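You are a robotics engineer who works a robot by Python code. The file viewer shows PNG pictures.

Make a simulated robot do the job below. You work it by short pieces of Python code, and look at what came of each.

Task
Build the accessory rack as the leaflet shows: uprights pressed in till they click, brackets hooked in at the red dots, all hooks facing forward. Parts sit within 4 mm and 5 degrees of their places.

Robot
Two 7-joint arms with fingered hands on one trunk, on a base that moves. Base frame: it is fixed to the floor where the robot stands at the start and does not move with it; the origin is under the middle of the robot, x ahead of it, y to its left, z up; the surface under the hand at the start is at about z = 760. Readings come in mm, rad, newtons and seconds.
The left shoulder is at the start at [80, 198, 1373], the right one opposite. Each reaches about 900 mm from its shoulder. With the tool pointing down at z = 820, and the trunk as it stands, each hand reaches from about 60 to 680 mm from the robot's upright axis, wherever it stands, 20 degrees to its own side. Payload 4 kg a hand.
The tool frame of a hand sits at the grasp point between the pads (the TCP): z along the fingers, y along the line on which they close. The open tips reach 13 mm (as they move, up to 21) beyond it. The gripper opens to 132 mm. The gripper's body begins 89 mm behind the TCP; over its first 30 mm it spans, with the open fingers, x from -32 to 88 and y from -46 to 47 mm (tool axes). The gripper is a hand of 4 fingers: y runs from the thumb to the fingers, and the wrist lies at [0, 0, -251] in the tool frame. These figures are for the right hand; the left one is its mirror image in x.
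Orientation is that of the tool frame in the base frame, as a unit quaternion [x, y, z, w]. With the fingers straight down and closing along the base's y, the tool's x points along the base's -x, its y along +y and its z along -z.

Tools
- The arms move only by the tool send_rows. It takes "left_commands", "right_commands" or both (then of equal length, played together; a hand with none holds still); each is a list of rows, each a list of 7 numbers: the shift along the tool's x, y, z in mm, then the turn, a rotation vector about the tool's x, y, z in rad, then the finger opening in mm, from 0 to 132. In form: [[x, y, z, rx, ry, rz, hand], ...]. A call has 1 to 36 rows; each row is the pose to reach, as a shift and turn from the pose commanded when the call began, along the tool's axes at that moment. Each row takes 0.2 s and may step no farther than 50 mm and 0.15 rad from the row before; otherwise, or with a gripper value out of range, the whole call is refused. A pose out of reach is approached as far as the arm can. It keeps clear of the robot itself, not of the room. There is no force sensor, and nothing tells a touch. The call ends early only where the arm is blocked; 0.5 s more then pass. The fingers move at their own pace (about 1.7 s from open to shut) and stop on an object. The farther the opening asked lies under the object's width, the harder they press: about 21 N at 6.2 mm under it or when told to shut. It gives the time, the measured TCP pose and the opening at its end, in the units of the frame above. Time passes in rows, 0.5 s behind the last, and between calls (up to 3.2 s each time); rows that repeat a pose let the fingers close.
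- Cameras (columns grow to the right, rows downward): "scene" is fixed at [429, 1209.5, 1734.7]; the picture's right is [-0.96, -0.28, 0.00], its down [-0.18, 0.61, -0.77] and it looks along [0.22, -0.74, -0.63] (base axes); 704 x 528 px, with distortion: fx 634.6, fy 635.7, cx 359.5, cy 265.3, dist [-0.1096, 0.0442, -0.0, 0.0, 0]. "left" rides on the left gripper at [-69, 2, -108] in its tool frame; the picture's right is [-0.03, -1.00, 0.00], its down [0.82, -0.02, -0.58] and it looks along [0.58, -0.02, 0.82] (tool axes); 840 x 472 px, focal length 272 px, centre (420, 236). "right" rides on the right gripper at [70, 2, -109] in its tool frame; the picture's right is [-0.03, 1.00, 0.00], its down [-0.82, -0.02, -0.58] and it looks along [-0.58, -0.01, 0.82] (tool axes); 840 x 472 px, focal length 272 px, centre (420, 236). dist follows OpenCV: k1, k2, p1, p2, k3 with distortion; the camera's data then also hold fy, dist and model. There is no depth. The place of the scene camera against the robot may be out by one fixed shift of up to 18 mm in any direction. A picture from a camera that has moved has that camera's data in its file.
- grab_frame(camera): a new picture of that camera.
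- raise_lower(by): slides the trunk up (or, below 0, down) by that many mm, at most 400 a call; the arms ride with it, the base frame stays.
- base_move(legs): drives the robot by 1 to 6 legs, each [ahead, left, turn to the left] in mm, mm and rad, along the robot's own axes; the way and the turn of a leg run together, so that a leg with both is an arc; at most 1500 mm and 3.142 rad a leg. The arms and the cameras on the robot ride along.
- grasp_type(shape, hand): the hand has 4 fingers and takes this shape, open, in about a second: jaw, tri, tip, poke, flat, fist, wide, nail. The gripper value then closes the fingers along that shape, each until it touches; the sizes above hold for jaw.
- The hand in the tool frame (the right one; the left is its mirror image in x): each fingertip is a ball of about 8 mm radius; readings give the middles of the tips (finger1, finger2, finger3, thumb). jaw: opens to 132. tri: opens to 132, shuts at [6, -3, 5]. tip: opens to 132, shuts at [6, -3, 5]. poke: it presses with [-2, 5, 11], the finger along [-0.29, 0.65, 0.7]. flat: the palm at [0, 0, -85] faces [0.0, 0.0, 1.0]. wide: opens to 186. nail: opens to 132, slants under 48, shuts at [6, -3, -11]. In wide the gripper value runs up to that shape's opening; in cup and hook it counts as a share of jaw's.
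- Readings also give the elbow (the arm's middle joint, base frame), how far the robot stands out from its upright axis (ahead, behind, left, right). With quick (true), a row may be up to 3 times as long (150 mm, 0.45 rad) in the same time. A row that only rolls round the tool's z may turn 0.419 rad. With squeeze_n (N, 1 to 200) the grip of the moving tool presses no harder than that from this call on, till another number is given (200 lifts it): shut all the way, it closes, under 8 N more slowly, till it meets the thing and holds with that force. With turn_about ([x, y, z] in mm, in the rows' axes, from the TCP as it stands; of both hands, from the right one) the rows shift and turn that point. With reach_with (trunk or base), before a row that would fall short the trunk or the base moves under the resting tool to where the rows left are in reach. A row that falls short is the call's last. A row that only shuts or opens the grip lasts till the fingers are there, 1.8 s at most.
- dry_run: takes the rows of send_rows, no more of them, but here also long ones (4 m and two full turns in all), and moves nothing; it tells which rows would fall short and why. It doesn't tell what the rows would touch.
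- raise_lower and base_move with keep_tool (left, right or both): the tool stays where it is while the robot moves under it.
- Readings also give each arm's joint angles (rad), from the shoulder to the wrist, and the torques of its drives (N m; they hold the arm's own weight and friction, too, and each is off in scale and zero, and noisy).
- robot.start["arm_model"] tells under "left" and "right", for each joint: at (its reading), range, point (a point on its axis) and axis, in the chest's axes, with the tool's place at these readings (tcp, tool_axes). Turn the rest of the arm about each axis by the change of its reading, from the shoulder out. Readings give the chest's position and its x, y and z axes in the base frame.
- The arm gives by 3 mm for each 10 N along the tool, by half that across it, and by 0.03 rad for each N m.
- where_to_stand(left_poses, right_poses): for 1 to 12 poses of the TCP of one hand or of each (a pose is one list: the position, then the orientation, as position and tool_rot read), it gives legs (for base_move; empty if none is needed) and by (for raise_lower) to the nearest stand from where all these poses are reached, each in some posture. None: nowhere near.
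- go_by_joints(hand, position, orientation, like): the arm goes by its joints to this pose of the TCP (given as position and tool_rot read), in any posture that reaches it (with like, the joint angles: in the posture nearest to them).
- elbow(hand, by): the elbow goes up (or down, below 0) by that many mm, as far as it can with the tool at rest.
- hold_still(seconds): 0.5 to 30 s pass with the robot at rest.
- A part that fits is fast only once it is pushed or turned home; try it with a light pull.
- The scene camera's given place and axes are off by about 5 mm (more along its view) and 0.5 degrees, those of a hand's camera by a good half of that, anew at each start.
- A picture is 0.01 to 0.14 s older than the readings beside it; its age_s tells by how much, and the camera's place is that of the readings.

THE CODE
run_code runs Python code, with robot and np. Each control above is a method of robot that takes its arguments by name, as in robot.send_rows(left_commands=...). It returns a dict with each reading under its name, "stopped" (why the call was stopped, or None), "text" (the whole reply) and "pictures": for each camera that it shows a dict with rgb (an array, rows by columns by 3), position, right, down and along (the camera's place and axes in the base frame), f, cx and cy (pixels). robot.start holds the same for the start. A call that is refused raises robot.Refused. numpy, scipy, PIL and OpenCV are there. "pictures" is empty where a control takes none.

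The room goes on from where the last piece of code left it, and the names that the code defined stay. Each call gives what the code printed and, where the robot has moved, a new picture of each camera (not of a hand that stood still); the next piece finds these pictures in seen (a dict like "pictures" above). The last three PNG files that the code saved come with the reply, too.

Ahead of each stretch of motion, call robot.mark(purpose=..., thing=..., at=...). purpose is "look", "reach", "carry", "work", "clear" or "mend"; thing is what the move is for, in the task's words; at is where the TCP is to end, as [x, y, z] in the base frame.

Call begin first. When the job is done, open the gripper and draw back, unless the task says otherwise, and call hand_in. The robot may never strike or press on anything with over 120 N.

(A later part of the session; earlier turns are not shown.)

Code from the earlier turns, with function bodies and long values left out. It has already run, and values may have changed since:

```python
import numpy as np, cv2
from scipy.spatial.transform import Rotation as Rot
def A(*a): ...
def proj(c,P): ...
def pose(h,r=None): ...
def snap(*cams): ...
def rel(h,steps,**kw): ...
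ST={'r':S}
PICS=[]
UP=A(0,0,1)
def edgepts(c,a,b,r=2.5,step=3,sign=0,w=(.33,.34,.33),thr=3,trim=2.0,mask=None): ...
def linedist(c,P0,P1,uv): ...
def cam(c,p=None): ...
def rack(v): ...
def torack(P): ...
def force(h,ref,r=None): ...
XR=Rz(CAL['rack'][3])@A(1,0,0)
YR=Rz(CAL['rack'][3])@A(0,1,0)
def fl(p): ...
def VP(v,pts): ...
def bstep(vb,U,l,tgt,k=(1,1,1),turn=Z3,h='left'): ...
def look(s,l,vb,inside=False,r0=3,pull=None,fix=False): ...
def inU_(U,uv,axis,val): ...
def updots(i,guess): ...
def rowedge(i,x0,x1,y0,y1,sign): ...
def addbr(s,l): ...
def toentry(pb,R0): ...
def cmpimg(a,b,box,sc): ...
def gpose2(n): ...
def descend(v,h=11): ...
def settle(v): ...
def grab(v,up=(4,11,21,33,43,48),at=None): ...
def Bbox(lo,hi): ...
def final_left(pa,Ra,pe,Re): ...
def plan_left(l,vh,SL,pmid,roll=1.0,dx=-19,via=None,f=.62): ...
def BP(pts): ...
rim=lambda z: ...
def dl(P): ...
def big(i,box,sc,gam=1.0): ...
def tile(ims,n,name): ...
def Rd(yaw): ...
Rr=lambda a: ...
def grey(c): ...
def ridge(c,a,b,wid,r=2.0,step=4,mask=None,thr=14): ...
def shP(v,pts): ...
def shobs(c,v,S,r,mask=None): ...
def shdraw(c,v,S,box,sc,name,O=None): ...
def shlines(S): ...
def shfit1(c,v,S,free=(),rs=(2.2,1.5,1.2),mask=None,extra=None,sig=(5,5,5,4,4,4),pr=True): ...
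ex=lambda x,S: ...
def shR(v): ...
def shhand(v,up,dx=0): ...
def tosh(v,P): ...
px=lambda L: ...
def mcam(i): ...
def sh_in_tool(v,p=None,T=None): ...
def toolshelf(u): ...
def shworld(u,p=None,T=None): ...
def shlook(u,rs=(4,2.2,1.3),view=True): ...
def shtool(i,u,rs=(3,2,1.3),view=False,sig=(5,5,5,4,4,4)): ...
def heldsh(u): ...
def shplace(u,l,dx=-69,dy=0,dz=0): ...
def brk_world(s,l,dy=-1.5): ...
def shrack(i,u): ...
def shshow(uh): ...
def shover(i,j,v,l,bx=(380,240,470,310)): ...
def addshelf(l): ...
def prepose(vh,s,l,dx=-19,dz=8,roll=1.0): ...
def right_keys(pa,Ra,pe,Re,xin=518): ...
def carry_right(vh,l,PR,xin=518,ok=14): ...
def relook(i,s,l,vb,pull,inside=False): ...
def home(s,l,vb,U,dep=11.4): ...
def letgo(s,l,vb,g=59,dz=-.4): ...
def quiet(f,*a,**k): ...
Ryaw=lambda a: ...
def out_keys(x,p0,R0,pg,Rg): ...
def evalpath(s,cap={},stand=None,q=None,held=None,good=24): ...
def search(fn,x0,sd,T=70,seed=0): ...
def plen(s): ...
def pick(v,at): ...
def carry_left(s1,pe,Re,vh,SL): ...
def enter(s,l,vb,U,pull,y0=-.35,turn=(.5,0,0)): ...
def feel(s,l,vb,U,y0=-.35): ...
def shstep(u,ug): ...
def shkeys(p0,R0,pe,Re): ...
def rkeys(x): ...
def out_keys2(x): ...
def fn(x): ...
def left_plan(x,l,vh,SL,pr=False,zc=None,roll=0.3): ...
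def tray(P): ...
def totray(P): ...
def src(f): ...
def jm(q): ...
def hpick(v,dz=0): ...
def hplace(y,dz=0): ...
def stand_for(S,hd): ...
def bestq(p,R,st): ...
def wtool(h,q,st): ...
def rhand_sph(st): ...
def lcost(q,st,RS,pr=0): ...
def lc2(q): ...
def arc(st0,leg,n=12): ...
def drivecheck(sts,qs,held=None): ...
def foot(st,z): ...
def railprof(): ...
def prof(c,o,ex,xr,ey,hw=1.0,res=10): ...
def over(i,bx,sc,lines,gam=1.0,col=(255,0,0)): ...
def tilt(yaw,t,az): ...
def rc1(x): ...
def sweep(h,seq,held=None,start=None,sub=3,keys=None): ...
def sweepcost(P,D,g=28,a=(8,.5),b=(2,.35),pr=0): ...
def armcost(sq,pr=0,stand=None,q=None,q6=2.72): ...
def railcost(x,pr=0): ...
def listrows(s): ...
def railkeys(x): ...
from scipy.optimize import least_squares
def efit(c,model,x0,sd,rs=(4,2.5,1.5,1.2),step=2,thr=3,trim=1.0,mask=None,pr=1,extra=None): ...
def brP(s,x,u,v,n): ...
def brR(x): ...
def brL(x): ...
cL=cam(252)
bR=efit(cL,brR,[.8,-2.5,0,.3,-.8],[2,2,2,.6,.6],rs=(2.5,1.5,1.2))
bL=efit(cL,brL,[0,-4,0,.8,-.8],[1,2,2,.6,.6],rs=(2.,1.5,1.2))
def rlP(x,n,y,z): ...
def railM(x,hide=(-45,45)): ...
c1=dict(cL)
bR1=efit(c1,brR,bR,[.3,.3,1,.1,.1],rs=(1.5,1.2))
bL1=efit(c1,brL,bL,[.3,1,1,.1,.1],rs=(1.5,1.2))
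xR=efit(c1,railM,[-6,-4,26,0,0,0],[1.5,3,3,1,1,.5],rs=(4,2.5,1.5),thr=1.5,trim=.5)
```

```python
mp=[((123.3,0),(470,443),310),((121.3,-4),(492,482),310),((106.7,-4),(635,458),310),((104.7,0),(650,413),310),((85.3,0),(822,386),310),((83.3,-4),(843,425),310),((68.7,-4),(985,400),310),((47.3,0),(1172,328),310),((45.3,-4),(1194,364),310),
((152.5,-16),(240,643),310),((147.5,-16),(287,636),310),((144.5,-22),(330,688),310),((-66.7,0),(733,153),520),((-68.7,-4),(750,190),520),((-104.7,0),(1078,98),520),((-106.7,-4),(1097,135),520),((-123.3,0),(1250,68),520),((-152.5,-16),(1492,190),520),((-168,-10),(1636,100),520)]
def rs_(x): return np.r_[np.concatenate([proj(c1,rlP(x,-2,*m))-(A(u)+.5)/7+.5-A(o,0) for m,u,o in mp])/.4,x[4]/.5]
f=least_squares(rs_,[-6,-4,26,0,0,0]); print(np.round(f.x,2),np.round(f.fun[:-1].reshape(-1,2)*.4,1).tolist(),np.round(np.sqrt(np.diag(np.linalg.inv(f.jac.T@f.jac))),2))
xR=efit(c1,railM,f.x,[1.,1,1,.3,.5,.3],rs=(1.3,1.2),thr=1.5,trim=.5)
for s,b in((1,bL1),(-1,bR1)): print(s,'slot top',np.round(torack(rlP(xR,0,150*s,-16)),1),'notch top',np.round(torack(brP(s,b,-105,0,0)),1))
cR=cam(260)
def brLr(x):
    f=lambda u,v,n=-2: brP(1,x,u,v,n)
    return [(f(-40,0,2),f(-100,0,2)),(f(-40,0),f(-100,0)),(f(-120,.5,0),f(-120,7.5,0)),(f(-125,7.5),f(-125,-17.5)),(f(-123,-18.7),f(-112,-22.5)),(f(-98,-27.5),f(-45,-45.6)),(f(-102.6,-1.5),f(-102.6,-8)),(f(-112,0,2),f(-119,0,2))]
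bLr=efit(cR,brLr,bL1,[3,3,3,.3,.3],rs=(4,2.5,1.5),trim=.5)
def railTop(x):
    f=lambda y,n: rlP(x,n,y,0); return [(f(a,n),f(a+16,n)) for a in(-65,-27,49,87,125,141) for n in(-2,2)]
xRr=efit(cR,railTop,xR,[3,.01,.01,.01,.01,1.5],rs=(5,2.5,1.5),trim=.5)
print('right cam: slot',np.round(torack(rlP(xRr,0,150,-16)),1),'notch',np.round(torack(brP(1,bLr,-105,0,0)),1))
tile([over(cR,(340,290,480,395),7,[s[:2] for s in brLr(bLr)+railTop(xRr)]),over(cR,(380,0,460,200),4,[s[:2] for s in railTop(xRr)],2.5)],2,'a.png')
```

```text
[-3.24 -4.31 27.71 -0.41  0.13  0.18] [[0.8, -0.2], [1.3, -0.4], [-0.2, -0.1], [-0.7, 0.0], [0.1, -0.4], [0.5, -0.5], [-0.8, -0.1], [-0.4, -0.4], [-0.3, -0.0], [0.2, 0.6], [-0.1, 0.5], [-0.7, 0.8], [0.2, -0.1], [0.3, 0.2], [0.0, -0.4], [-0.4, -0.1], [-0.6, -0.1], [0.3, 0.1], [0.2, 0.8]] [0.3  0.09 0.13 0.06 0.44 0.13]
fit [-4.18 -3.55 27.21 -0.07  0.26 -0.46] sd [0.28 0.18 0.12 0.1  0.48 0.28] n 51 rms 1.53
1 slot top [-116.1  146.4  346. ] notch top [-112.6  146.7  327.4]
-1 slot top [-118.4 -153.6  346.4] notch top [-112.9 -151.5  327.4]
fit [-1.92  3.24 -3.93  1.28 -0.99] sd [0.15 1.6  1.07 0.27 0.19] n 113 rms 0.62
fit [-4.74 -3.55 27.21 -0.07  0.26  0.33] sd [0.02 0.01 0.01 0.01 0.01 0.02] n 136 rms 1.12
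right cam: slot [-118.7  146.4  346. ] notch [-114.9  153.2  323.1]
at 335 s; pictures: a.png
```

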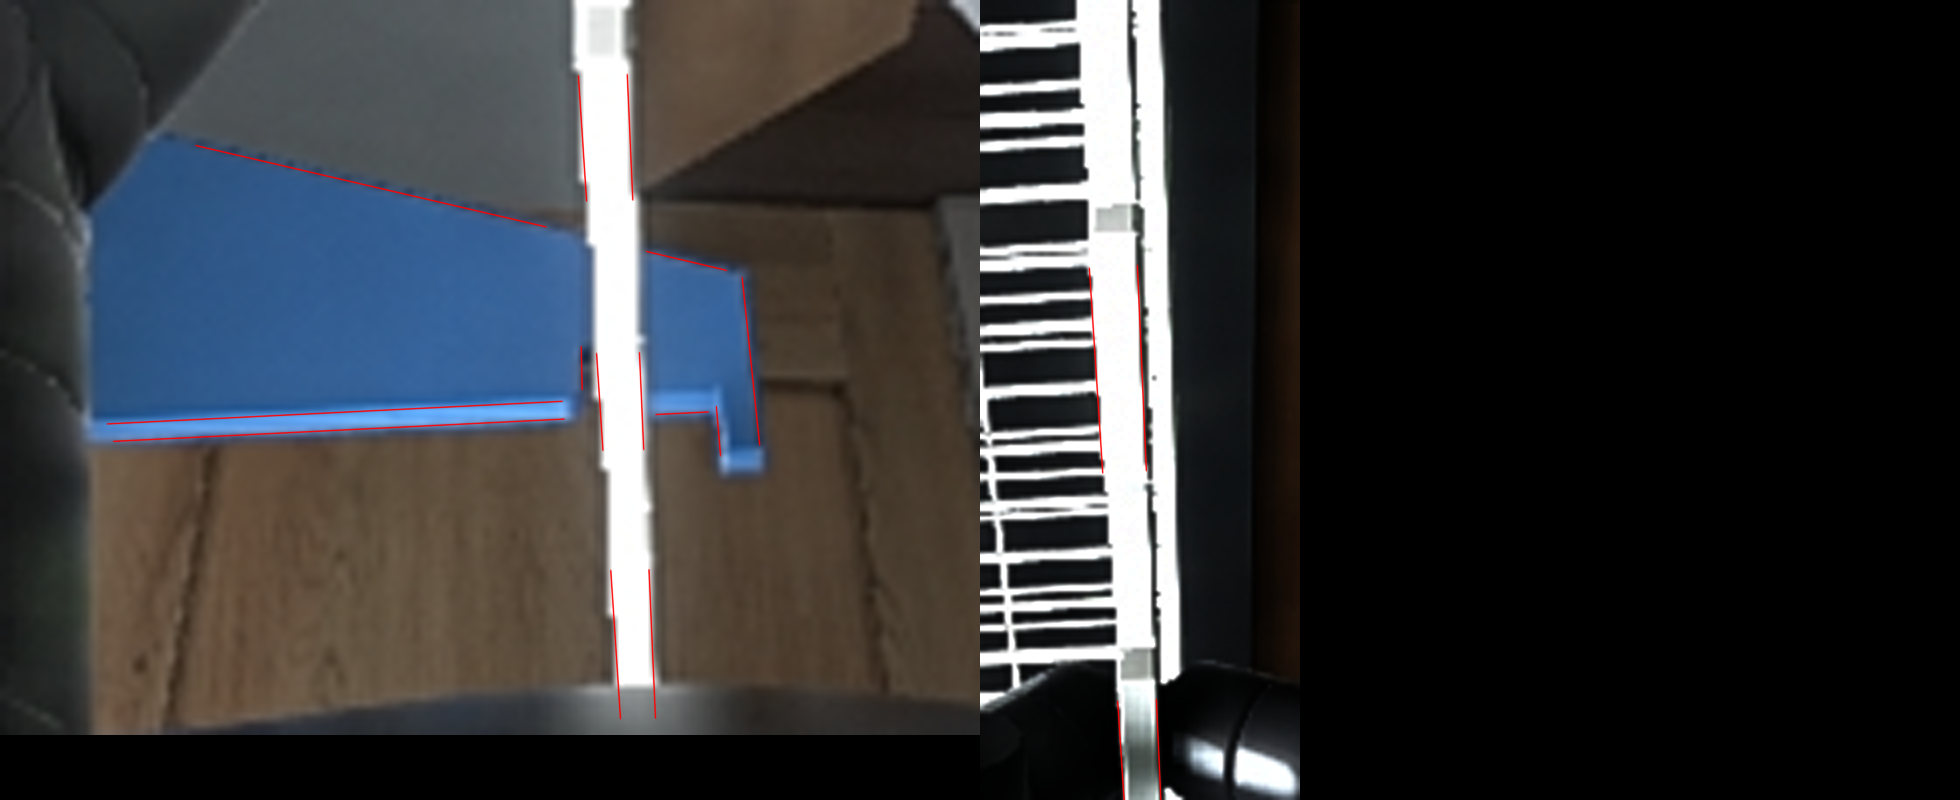

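```python
d=3.7*XR+1.2*YR-11*UP; w_=.3*XR-.1*UP
r=rel('right',[(d*A(.7,.7,.5),w_*.7,0),(d,w_,0)])
_=snap('right','left'); iR,iL=len(PICS)-2,len(PICS)-1
def lcam(i): c=dict(cL); c['rgb']=PICS[i]['rgb']; c['id']=i; return c
def railview():
    tile([big(iR,(400,335,460,400),10,1.),big(iL,(325,80,385,145),10,.8),big(iL,(690,25,755,90),10,.8)],3,'a.png')
railview(); print(np.round(torack(pose('right')[0]),1))
```

```text
right p [ 536.6   73.9 1111.8] err [-3.09 -0.44 -0.44] rot deg [-0.06 -0.06  0.42] w 7.9
pic 262 right
pic 263 left
[-112.3   -3.1  345.6]
at 336 s; pictures: scene, right, a.png
```

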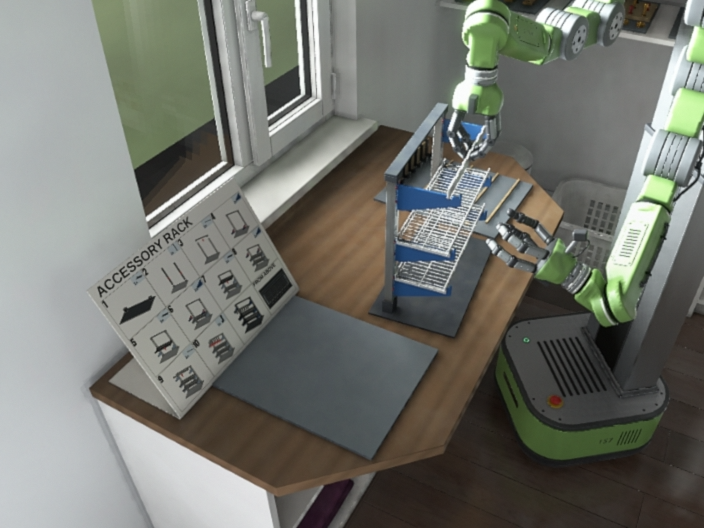

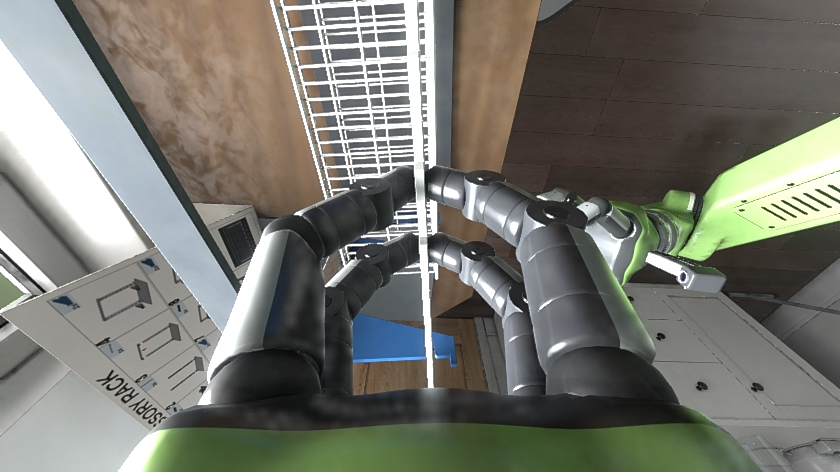

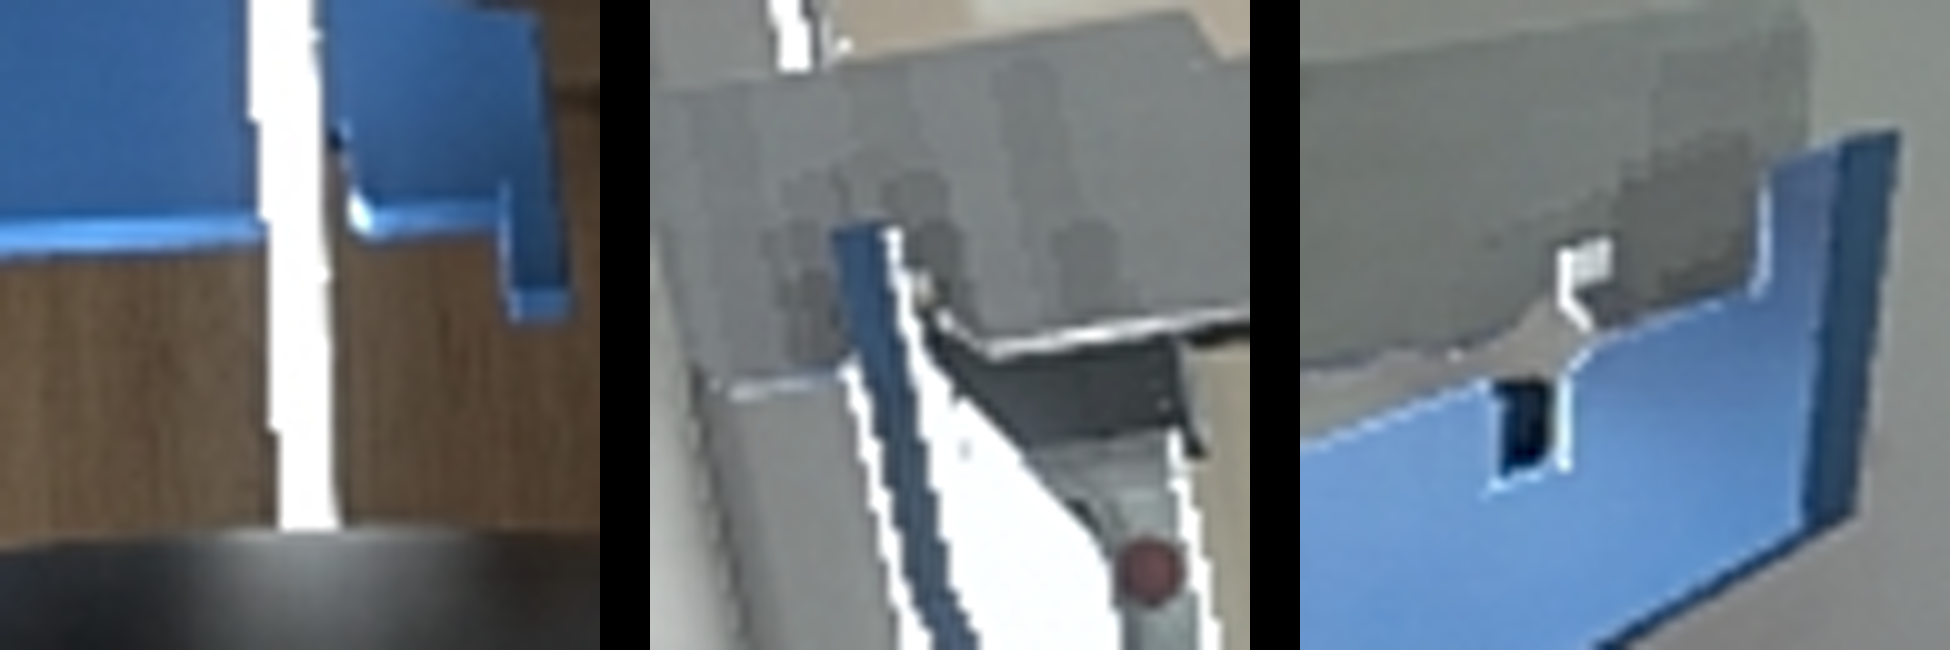

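```python
def railmeas(iR,iL,x0,pts=None):
    global bLr,xRr
    cR=cam(iR)
    def brLr2(x):
        f=lambda u,v,n=-2: brP(1,x,u,v,n)
        return [(f(-50,0,2),f(-98,0,2)),(f(-50,0),f(-98,0)),(f(-120,.5,0),f(-120,7.5,0)),(f(-125,7.5),f(-125,-17.5)),(f(-123,-18.7),f(-112,-22.5)),(f(-98,-27.5),f(-55,-42.2)),(f(-112,0,2),f(-119,0,2))]
    b=efit(cR,brLr2,bL1,[3,2,2,.3,.3],rs=(4,2.5,1.5),trim=.5)
    xr_=efit(cR,railTop,x0,[3,.01,.01,.01,.01,1.5],rs=(4,2.5,1.5),trim=.5)
    print('right cam: left slot - notch',np.round(torack(rlP(xr_,0,150,-16))-torack(brP(1,b,-105,0,0)),1))
    return b,xr_
x0=A(0,-2.8,16.8,-.1,.1,.2); b_,xr_=railmeas(iR,iL,x0)
c2=lcam(iL)
tile([over(c2,(310,10,560,140),7,[s[:2] for s in railM(x0)],.8),over(c2,(520,0,770,100),7,[s[:2] for s in railM(x0)]+[[rlP(x0,-2,*a) for a in((-144.5,-22),(-147.5,-19),(-147.5,-16),(-152.5,-16),(-152.5,-19),(-155.5,-22))]],.8)],1,'a.png')
```

```text
fit [-1.53 -0.65 -2.09  1.16 -1.11] sd [0.2  1.34 0.84 0.27 0.2 ] n 94 rms 0.81
fit [ 1.72 -2.8  16.8  -0.1   0.1   0.37] sd [0.02 0.01 0.01 0.01 0.01 0.02] n 139 rms 0.68
right cam: left slot - notch [ 2.2 -2.2 10.6]
at 336 s; pictures: a.png
```

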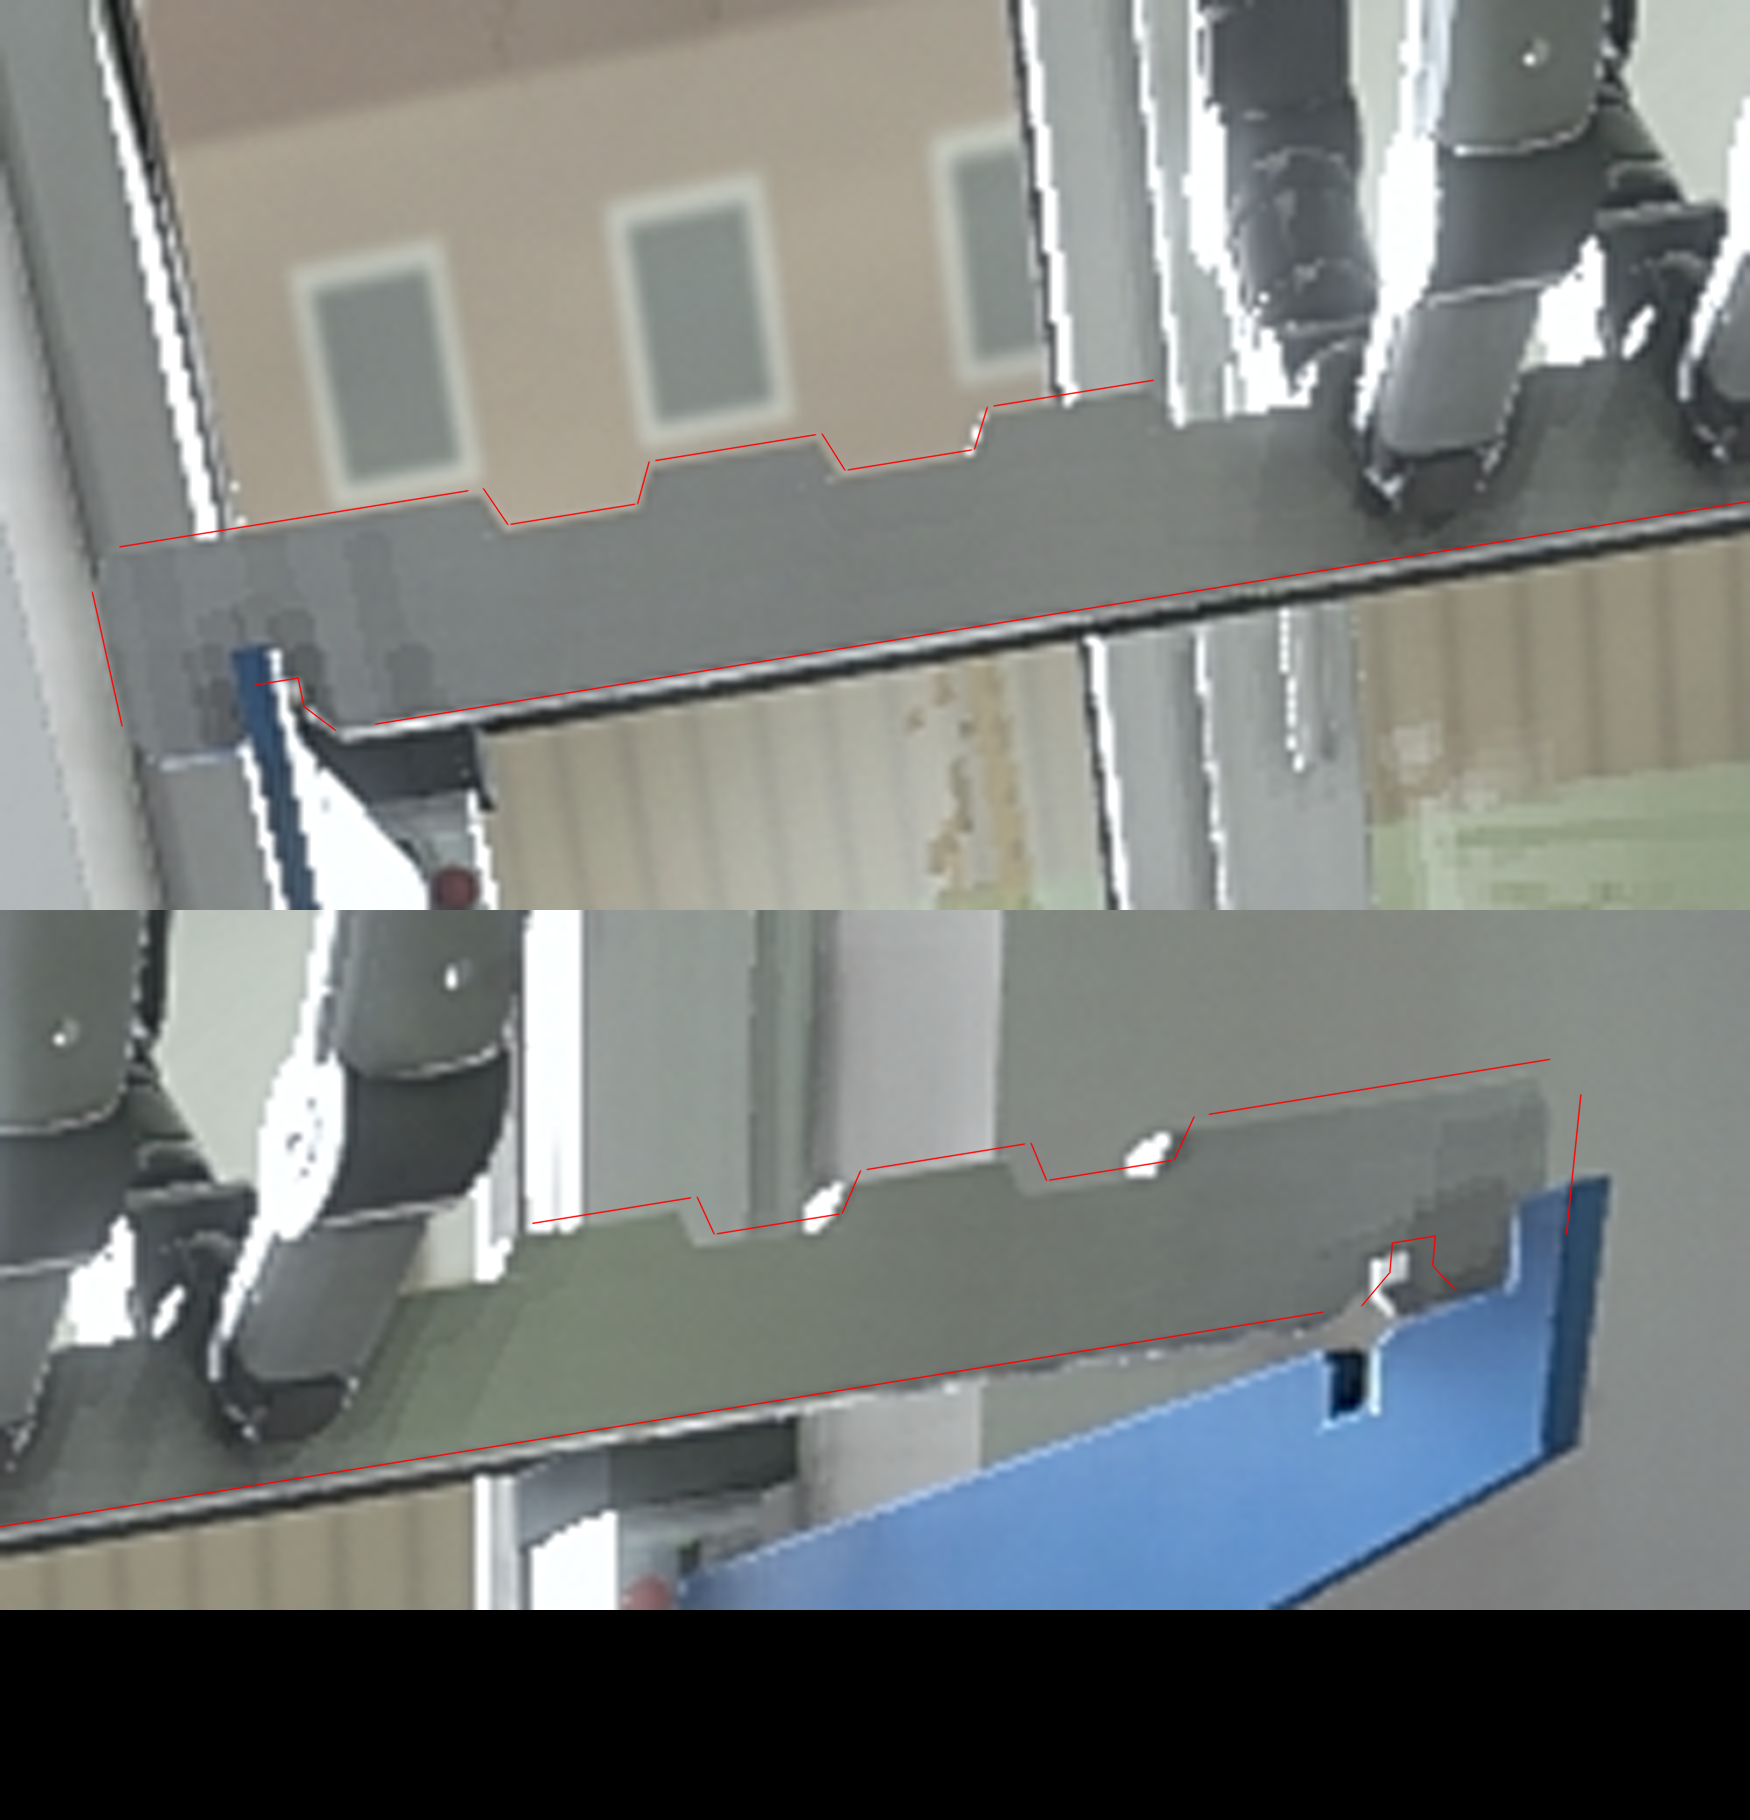

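```python
ref=ST['r']; d=-2.0*XR-6*UP
r=rel('right',[(d,A(0,0,0),0)])
_=snap('right','left'); iR,iL=len(PICS)-2,len(PICS)-1
railview(); print(np.round(torack(pose('right')[0]),1),force('right',ref))
b_,xr_=railmeas(iR,iL,A(0,-2.8,10,-.1,.1,.3))
```

```text
right p [ 535.2   75.8 1106.3] err [-2.51  1.23  0.06] rot deg [ 0.01 -0.15  0.42] w 7.9
pic 264 right
pic 265 left
[-113.9   -1.4  340.1] [-0.2  0.6 -0.2  0.1 -0.1 -0. ]
fit [-2.82  0.64 -2.41  1.12 -1.01] sd [0.19 1.36 0.83 0.27 0.19] n 94 rms 0.87
fit [-0.94 -2.8  10.   -0.1   0.1   0.39] sd [0.02 0.01 0.01 0.01 0.01 0.02] n 138 rms 0.7
right cam: left slot - notch [ 0.8 -3.5  4.2]
at 337 s; pictures: scene, right, a.png
```

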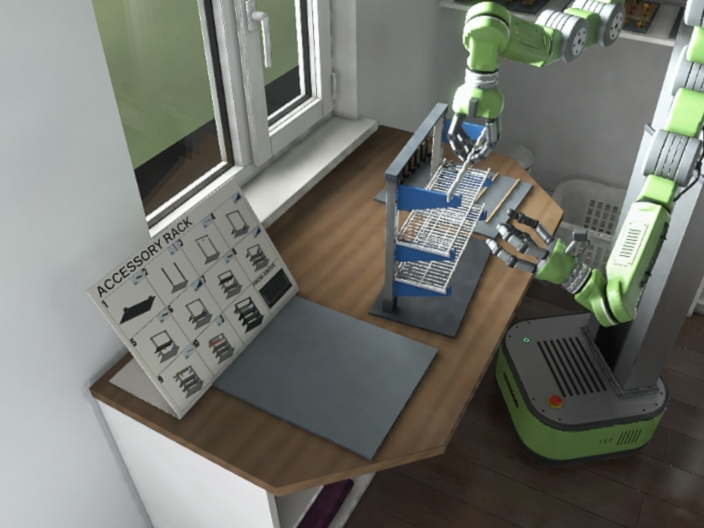

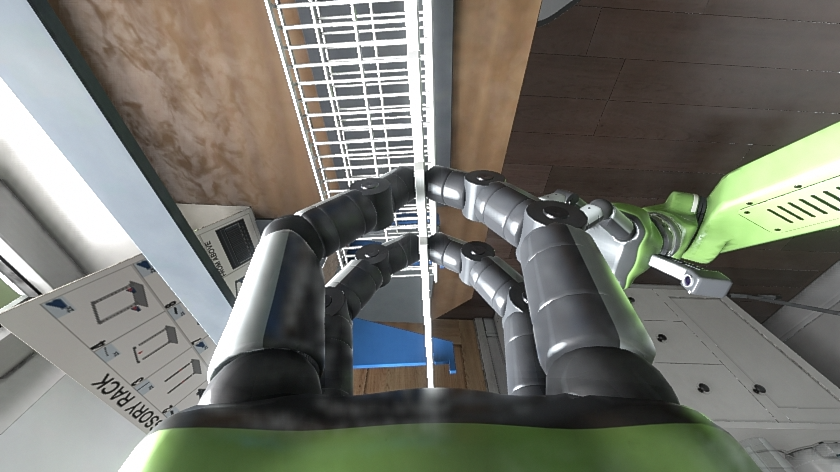

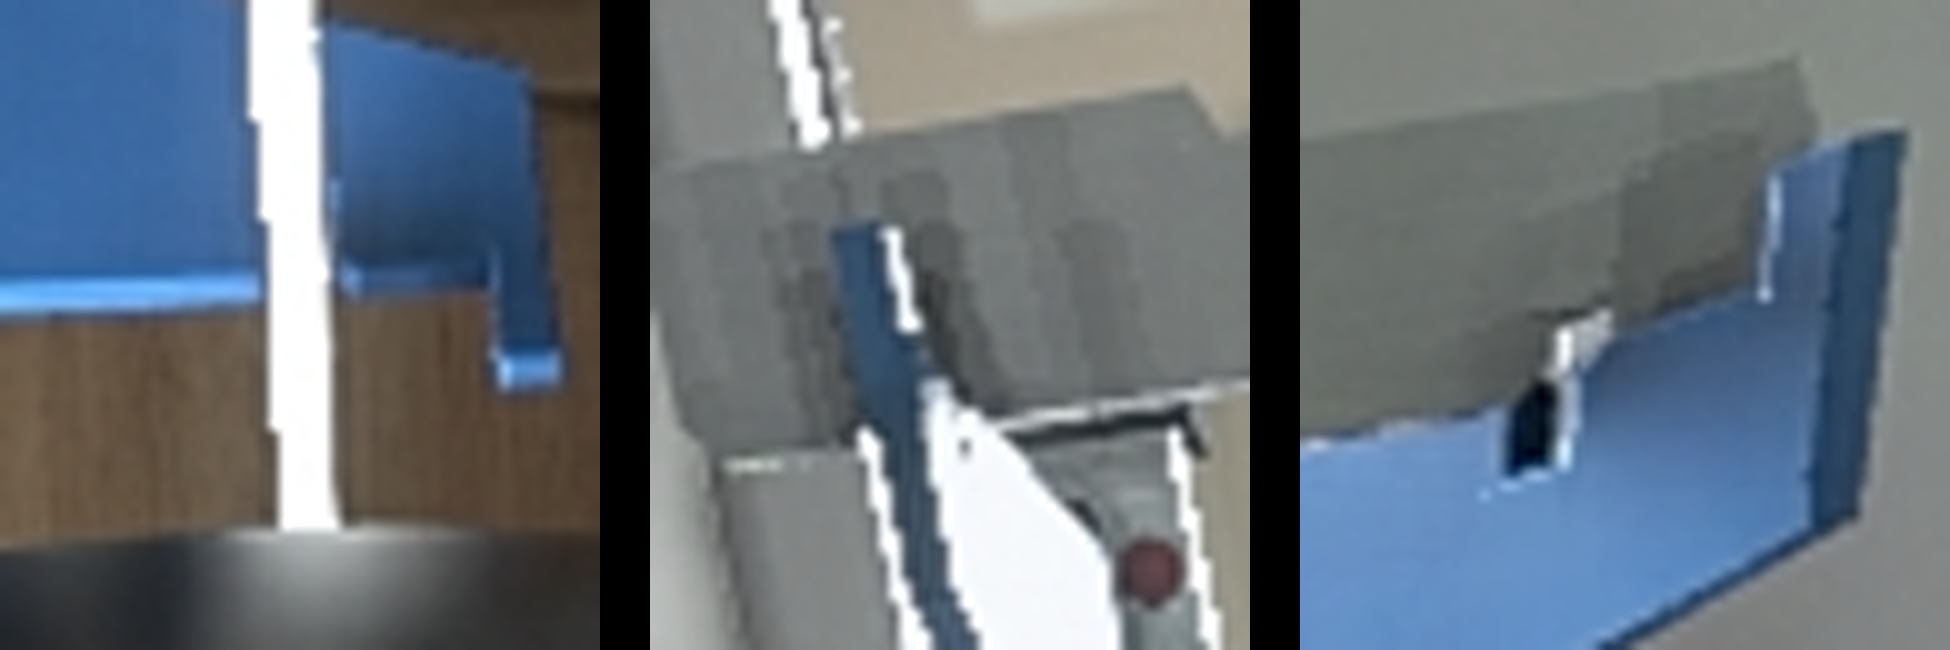

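```python
r=rel('right',[(-.6*XR-3.5*UP,A(0,0,0),0),(-.6*XR-7*UP,A(0,0,0),0),(-.6*XR-10*UP,A(0,0,0),0)])
_=snap('right','left'); iR,iL=len(PICS)-2,len(PICS)-1
railview(); print(np.round(torack(pose('right')[0]),1),force('right',ref),r['right_fingertips'])
c2=lcam(iL); x0=A(0.5,-2.6,0.4,0,0,0)
tile([over(c2,(310,40,560,150),7,[s[:2] for s in railM(x0)],.8),over(c2,(520,10,770,110),7,[s[:2] for s in railM(x0)],.8)],1,'b.png')
```

```text
right p [ 533.6   74.4 1097.9] err [-3.51 -0.24  1.66] rot deg [-0.06 -0.06  0.42] w 8.1
pic 266 right
pic 267 left
[-115.4   -2.9  331.7] [ 1.5  2.5 -0.7 -0.1  0.1 -0.1] [[17.9, 5.7, 2.6], [-17.5, 7.5, 2.6], [-17.7, -9.3, 3.2], [17.7, -8.5, 3.6]]
at 338 s; pictures: scene, right, a.png, b.png
```

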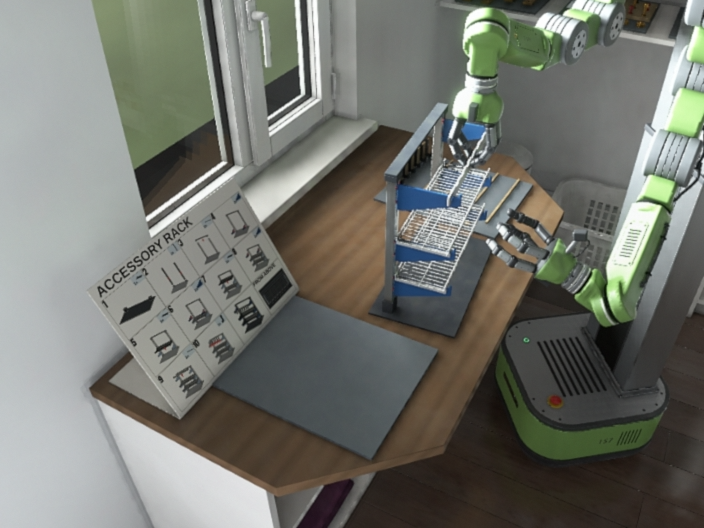

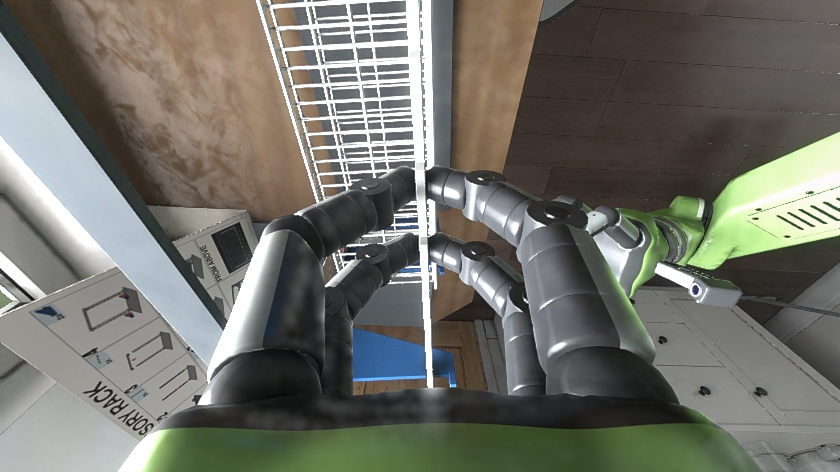

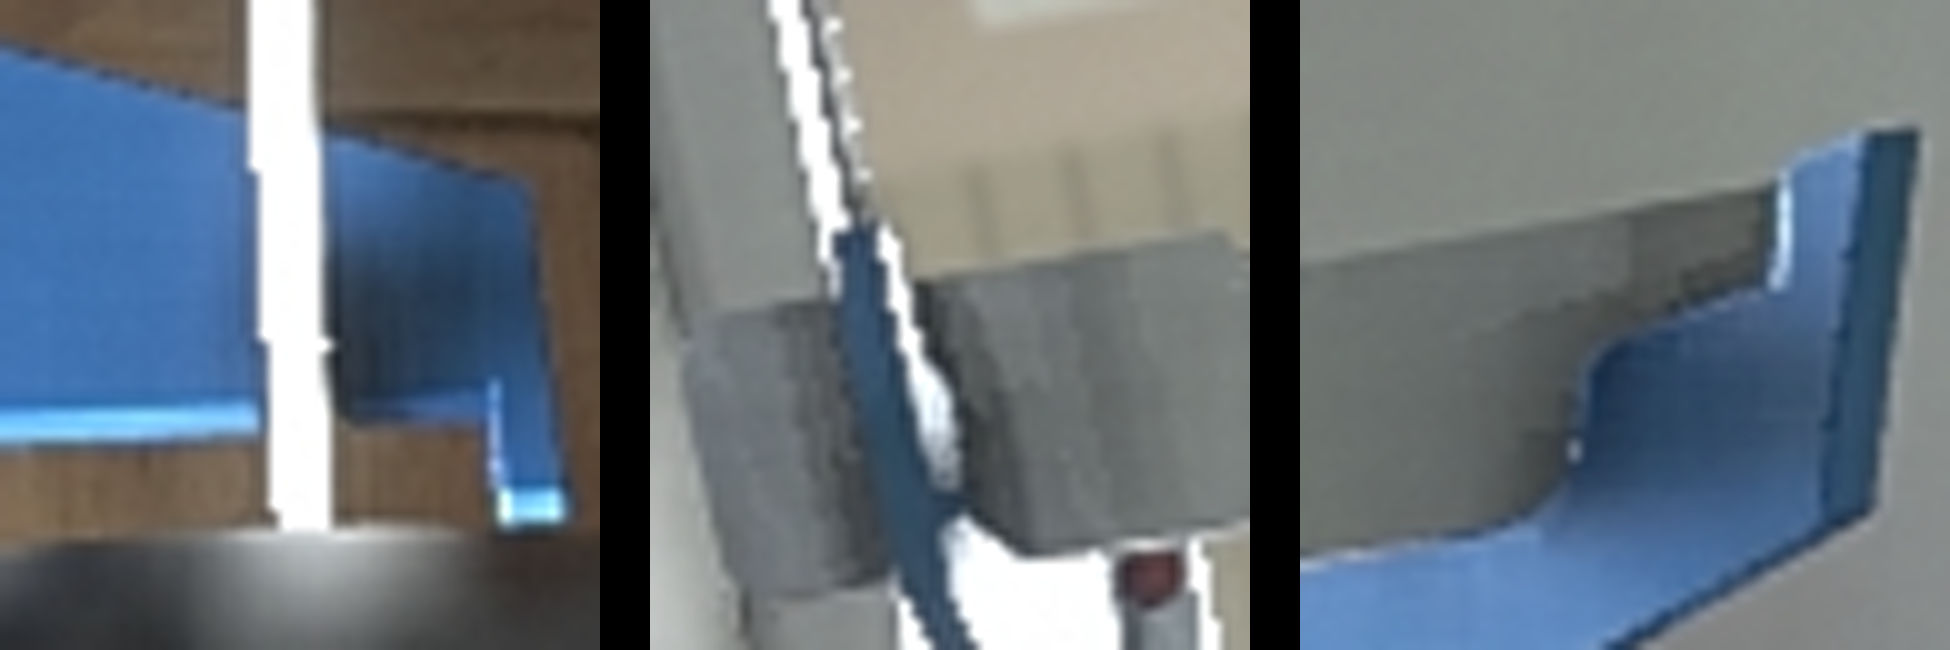

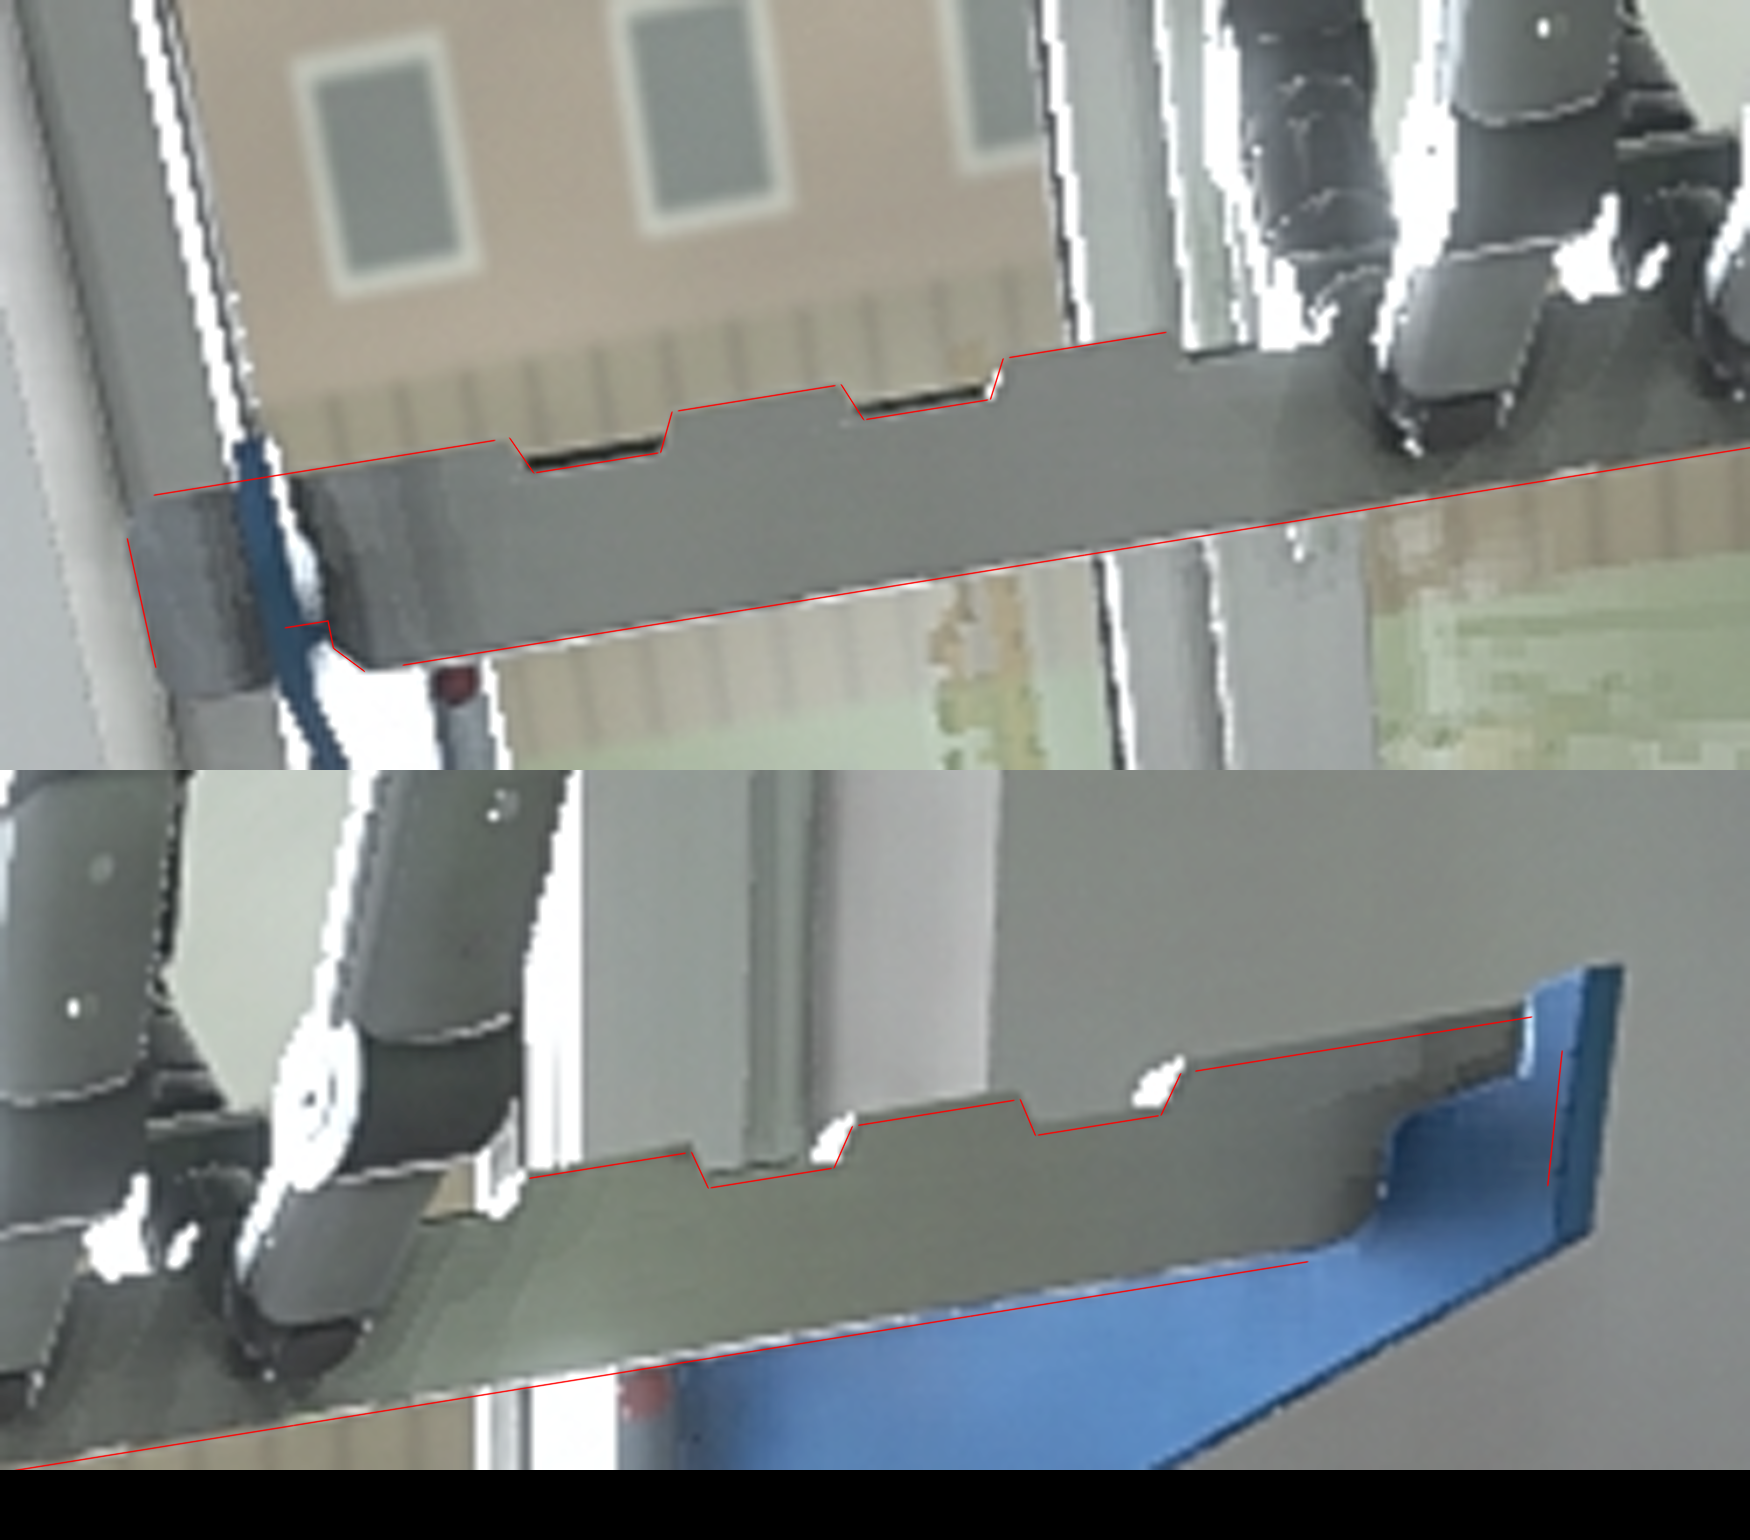

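```python
robot.mark(purpose='work',thing='rail',at=fl(pose('right')[0]-1.5*UP))
r=rel('right',[(-2.0*UP+.7*XR,.25*XR,0)]); print(force('right',ref))
robot.mark(purpose='clear',thing='rail',at=fl(pose('right')[0]))
r=rel('right',[(0*UP,0*XR,26)])
_=snap('right','left'); iR,iL=len(PICS)-2,len(PICS)-1
c2=lcam(iL); x0=A(0.5,-2.6,0.4,0,0,0)
tile([over(c2,(310,40,560,150),7,[s[:2] for s in railM(x0)],.8),over(c2,(520,10,770,110),7,[s[:2] for s in railM(x0)],.8)],1,'b.png')
bR2=efit(c2,brR,bR,[1,1,1,.5,.3],rs=(2.5,1.5,1.2)); bL2=efit(c2,brL,bL,[.3,1,1,.5,.3],rs=(1.5,1.2))
```

```text
right p [ 533.    74.  1095.6] err [-4.81 -0.56  1.36] rot deg [-0.31 -0.04  0.42] w 8.5
[ 3.3  1.1 -2.8  0.1  0.1 -0. ]
right p [ 534.4   74.9 1094.3] err [-3.41  0.34  0.06] rot deg [-0.31 -0.04  0.42] w 26.7
pic 268 right
pic 269 left
fit [-0.21 -1.11  0.39 -0.54 -0.78] sd [0.58 0.65 0.12 0.16 0.11] n 174 rms 0.83
fit [ 0.35 -3.31  0.39  1.2  -0.97] sd [0.3  0.09 0.19 0.07 0.2 ] n 113 rms 0.91
at 340 s; pictures: scene, right, b.png
```

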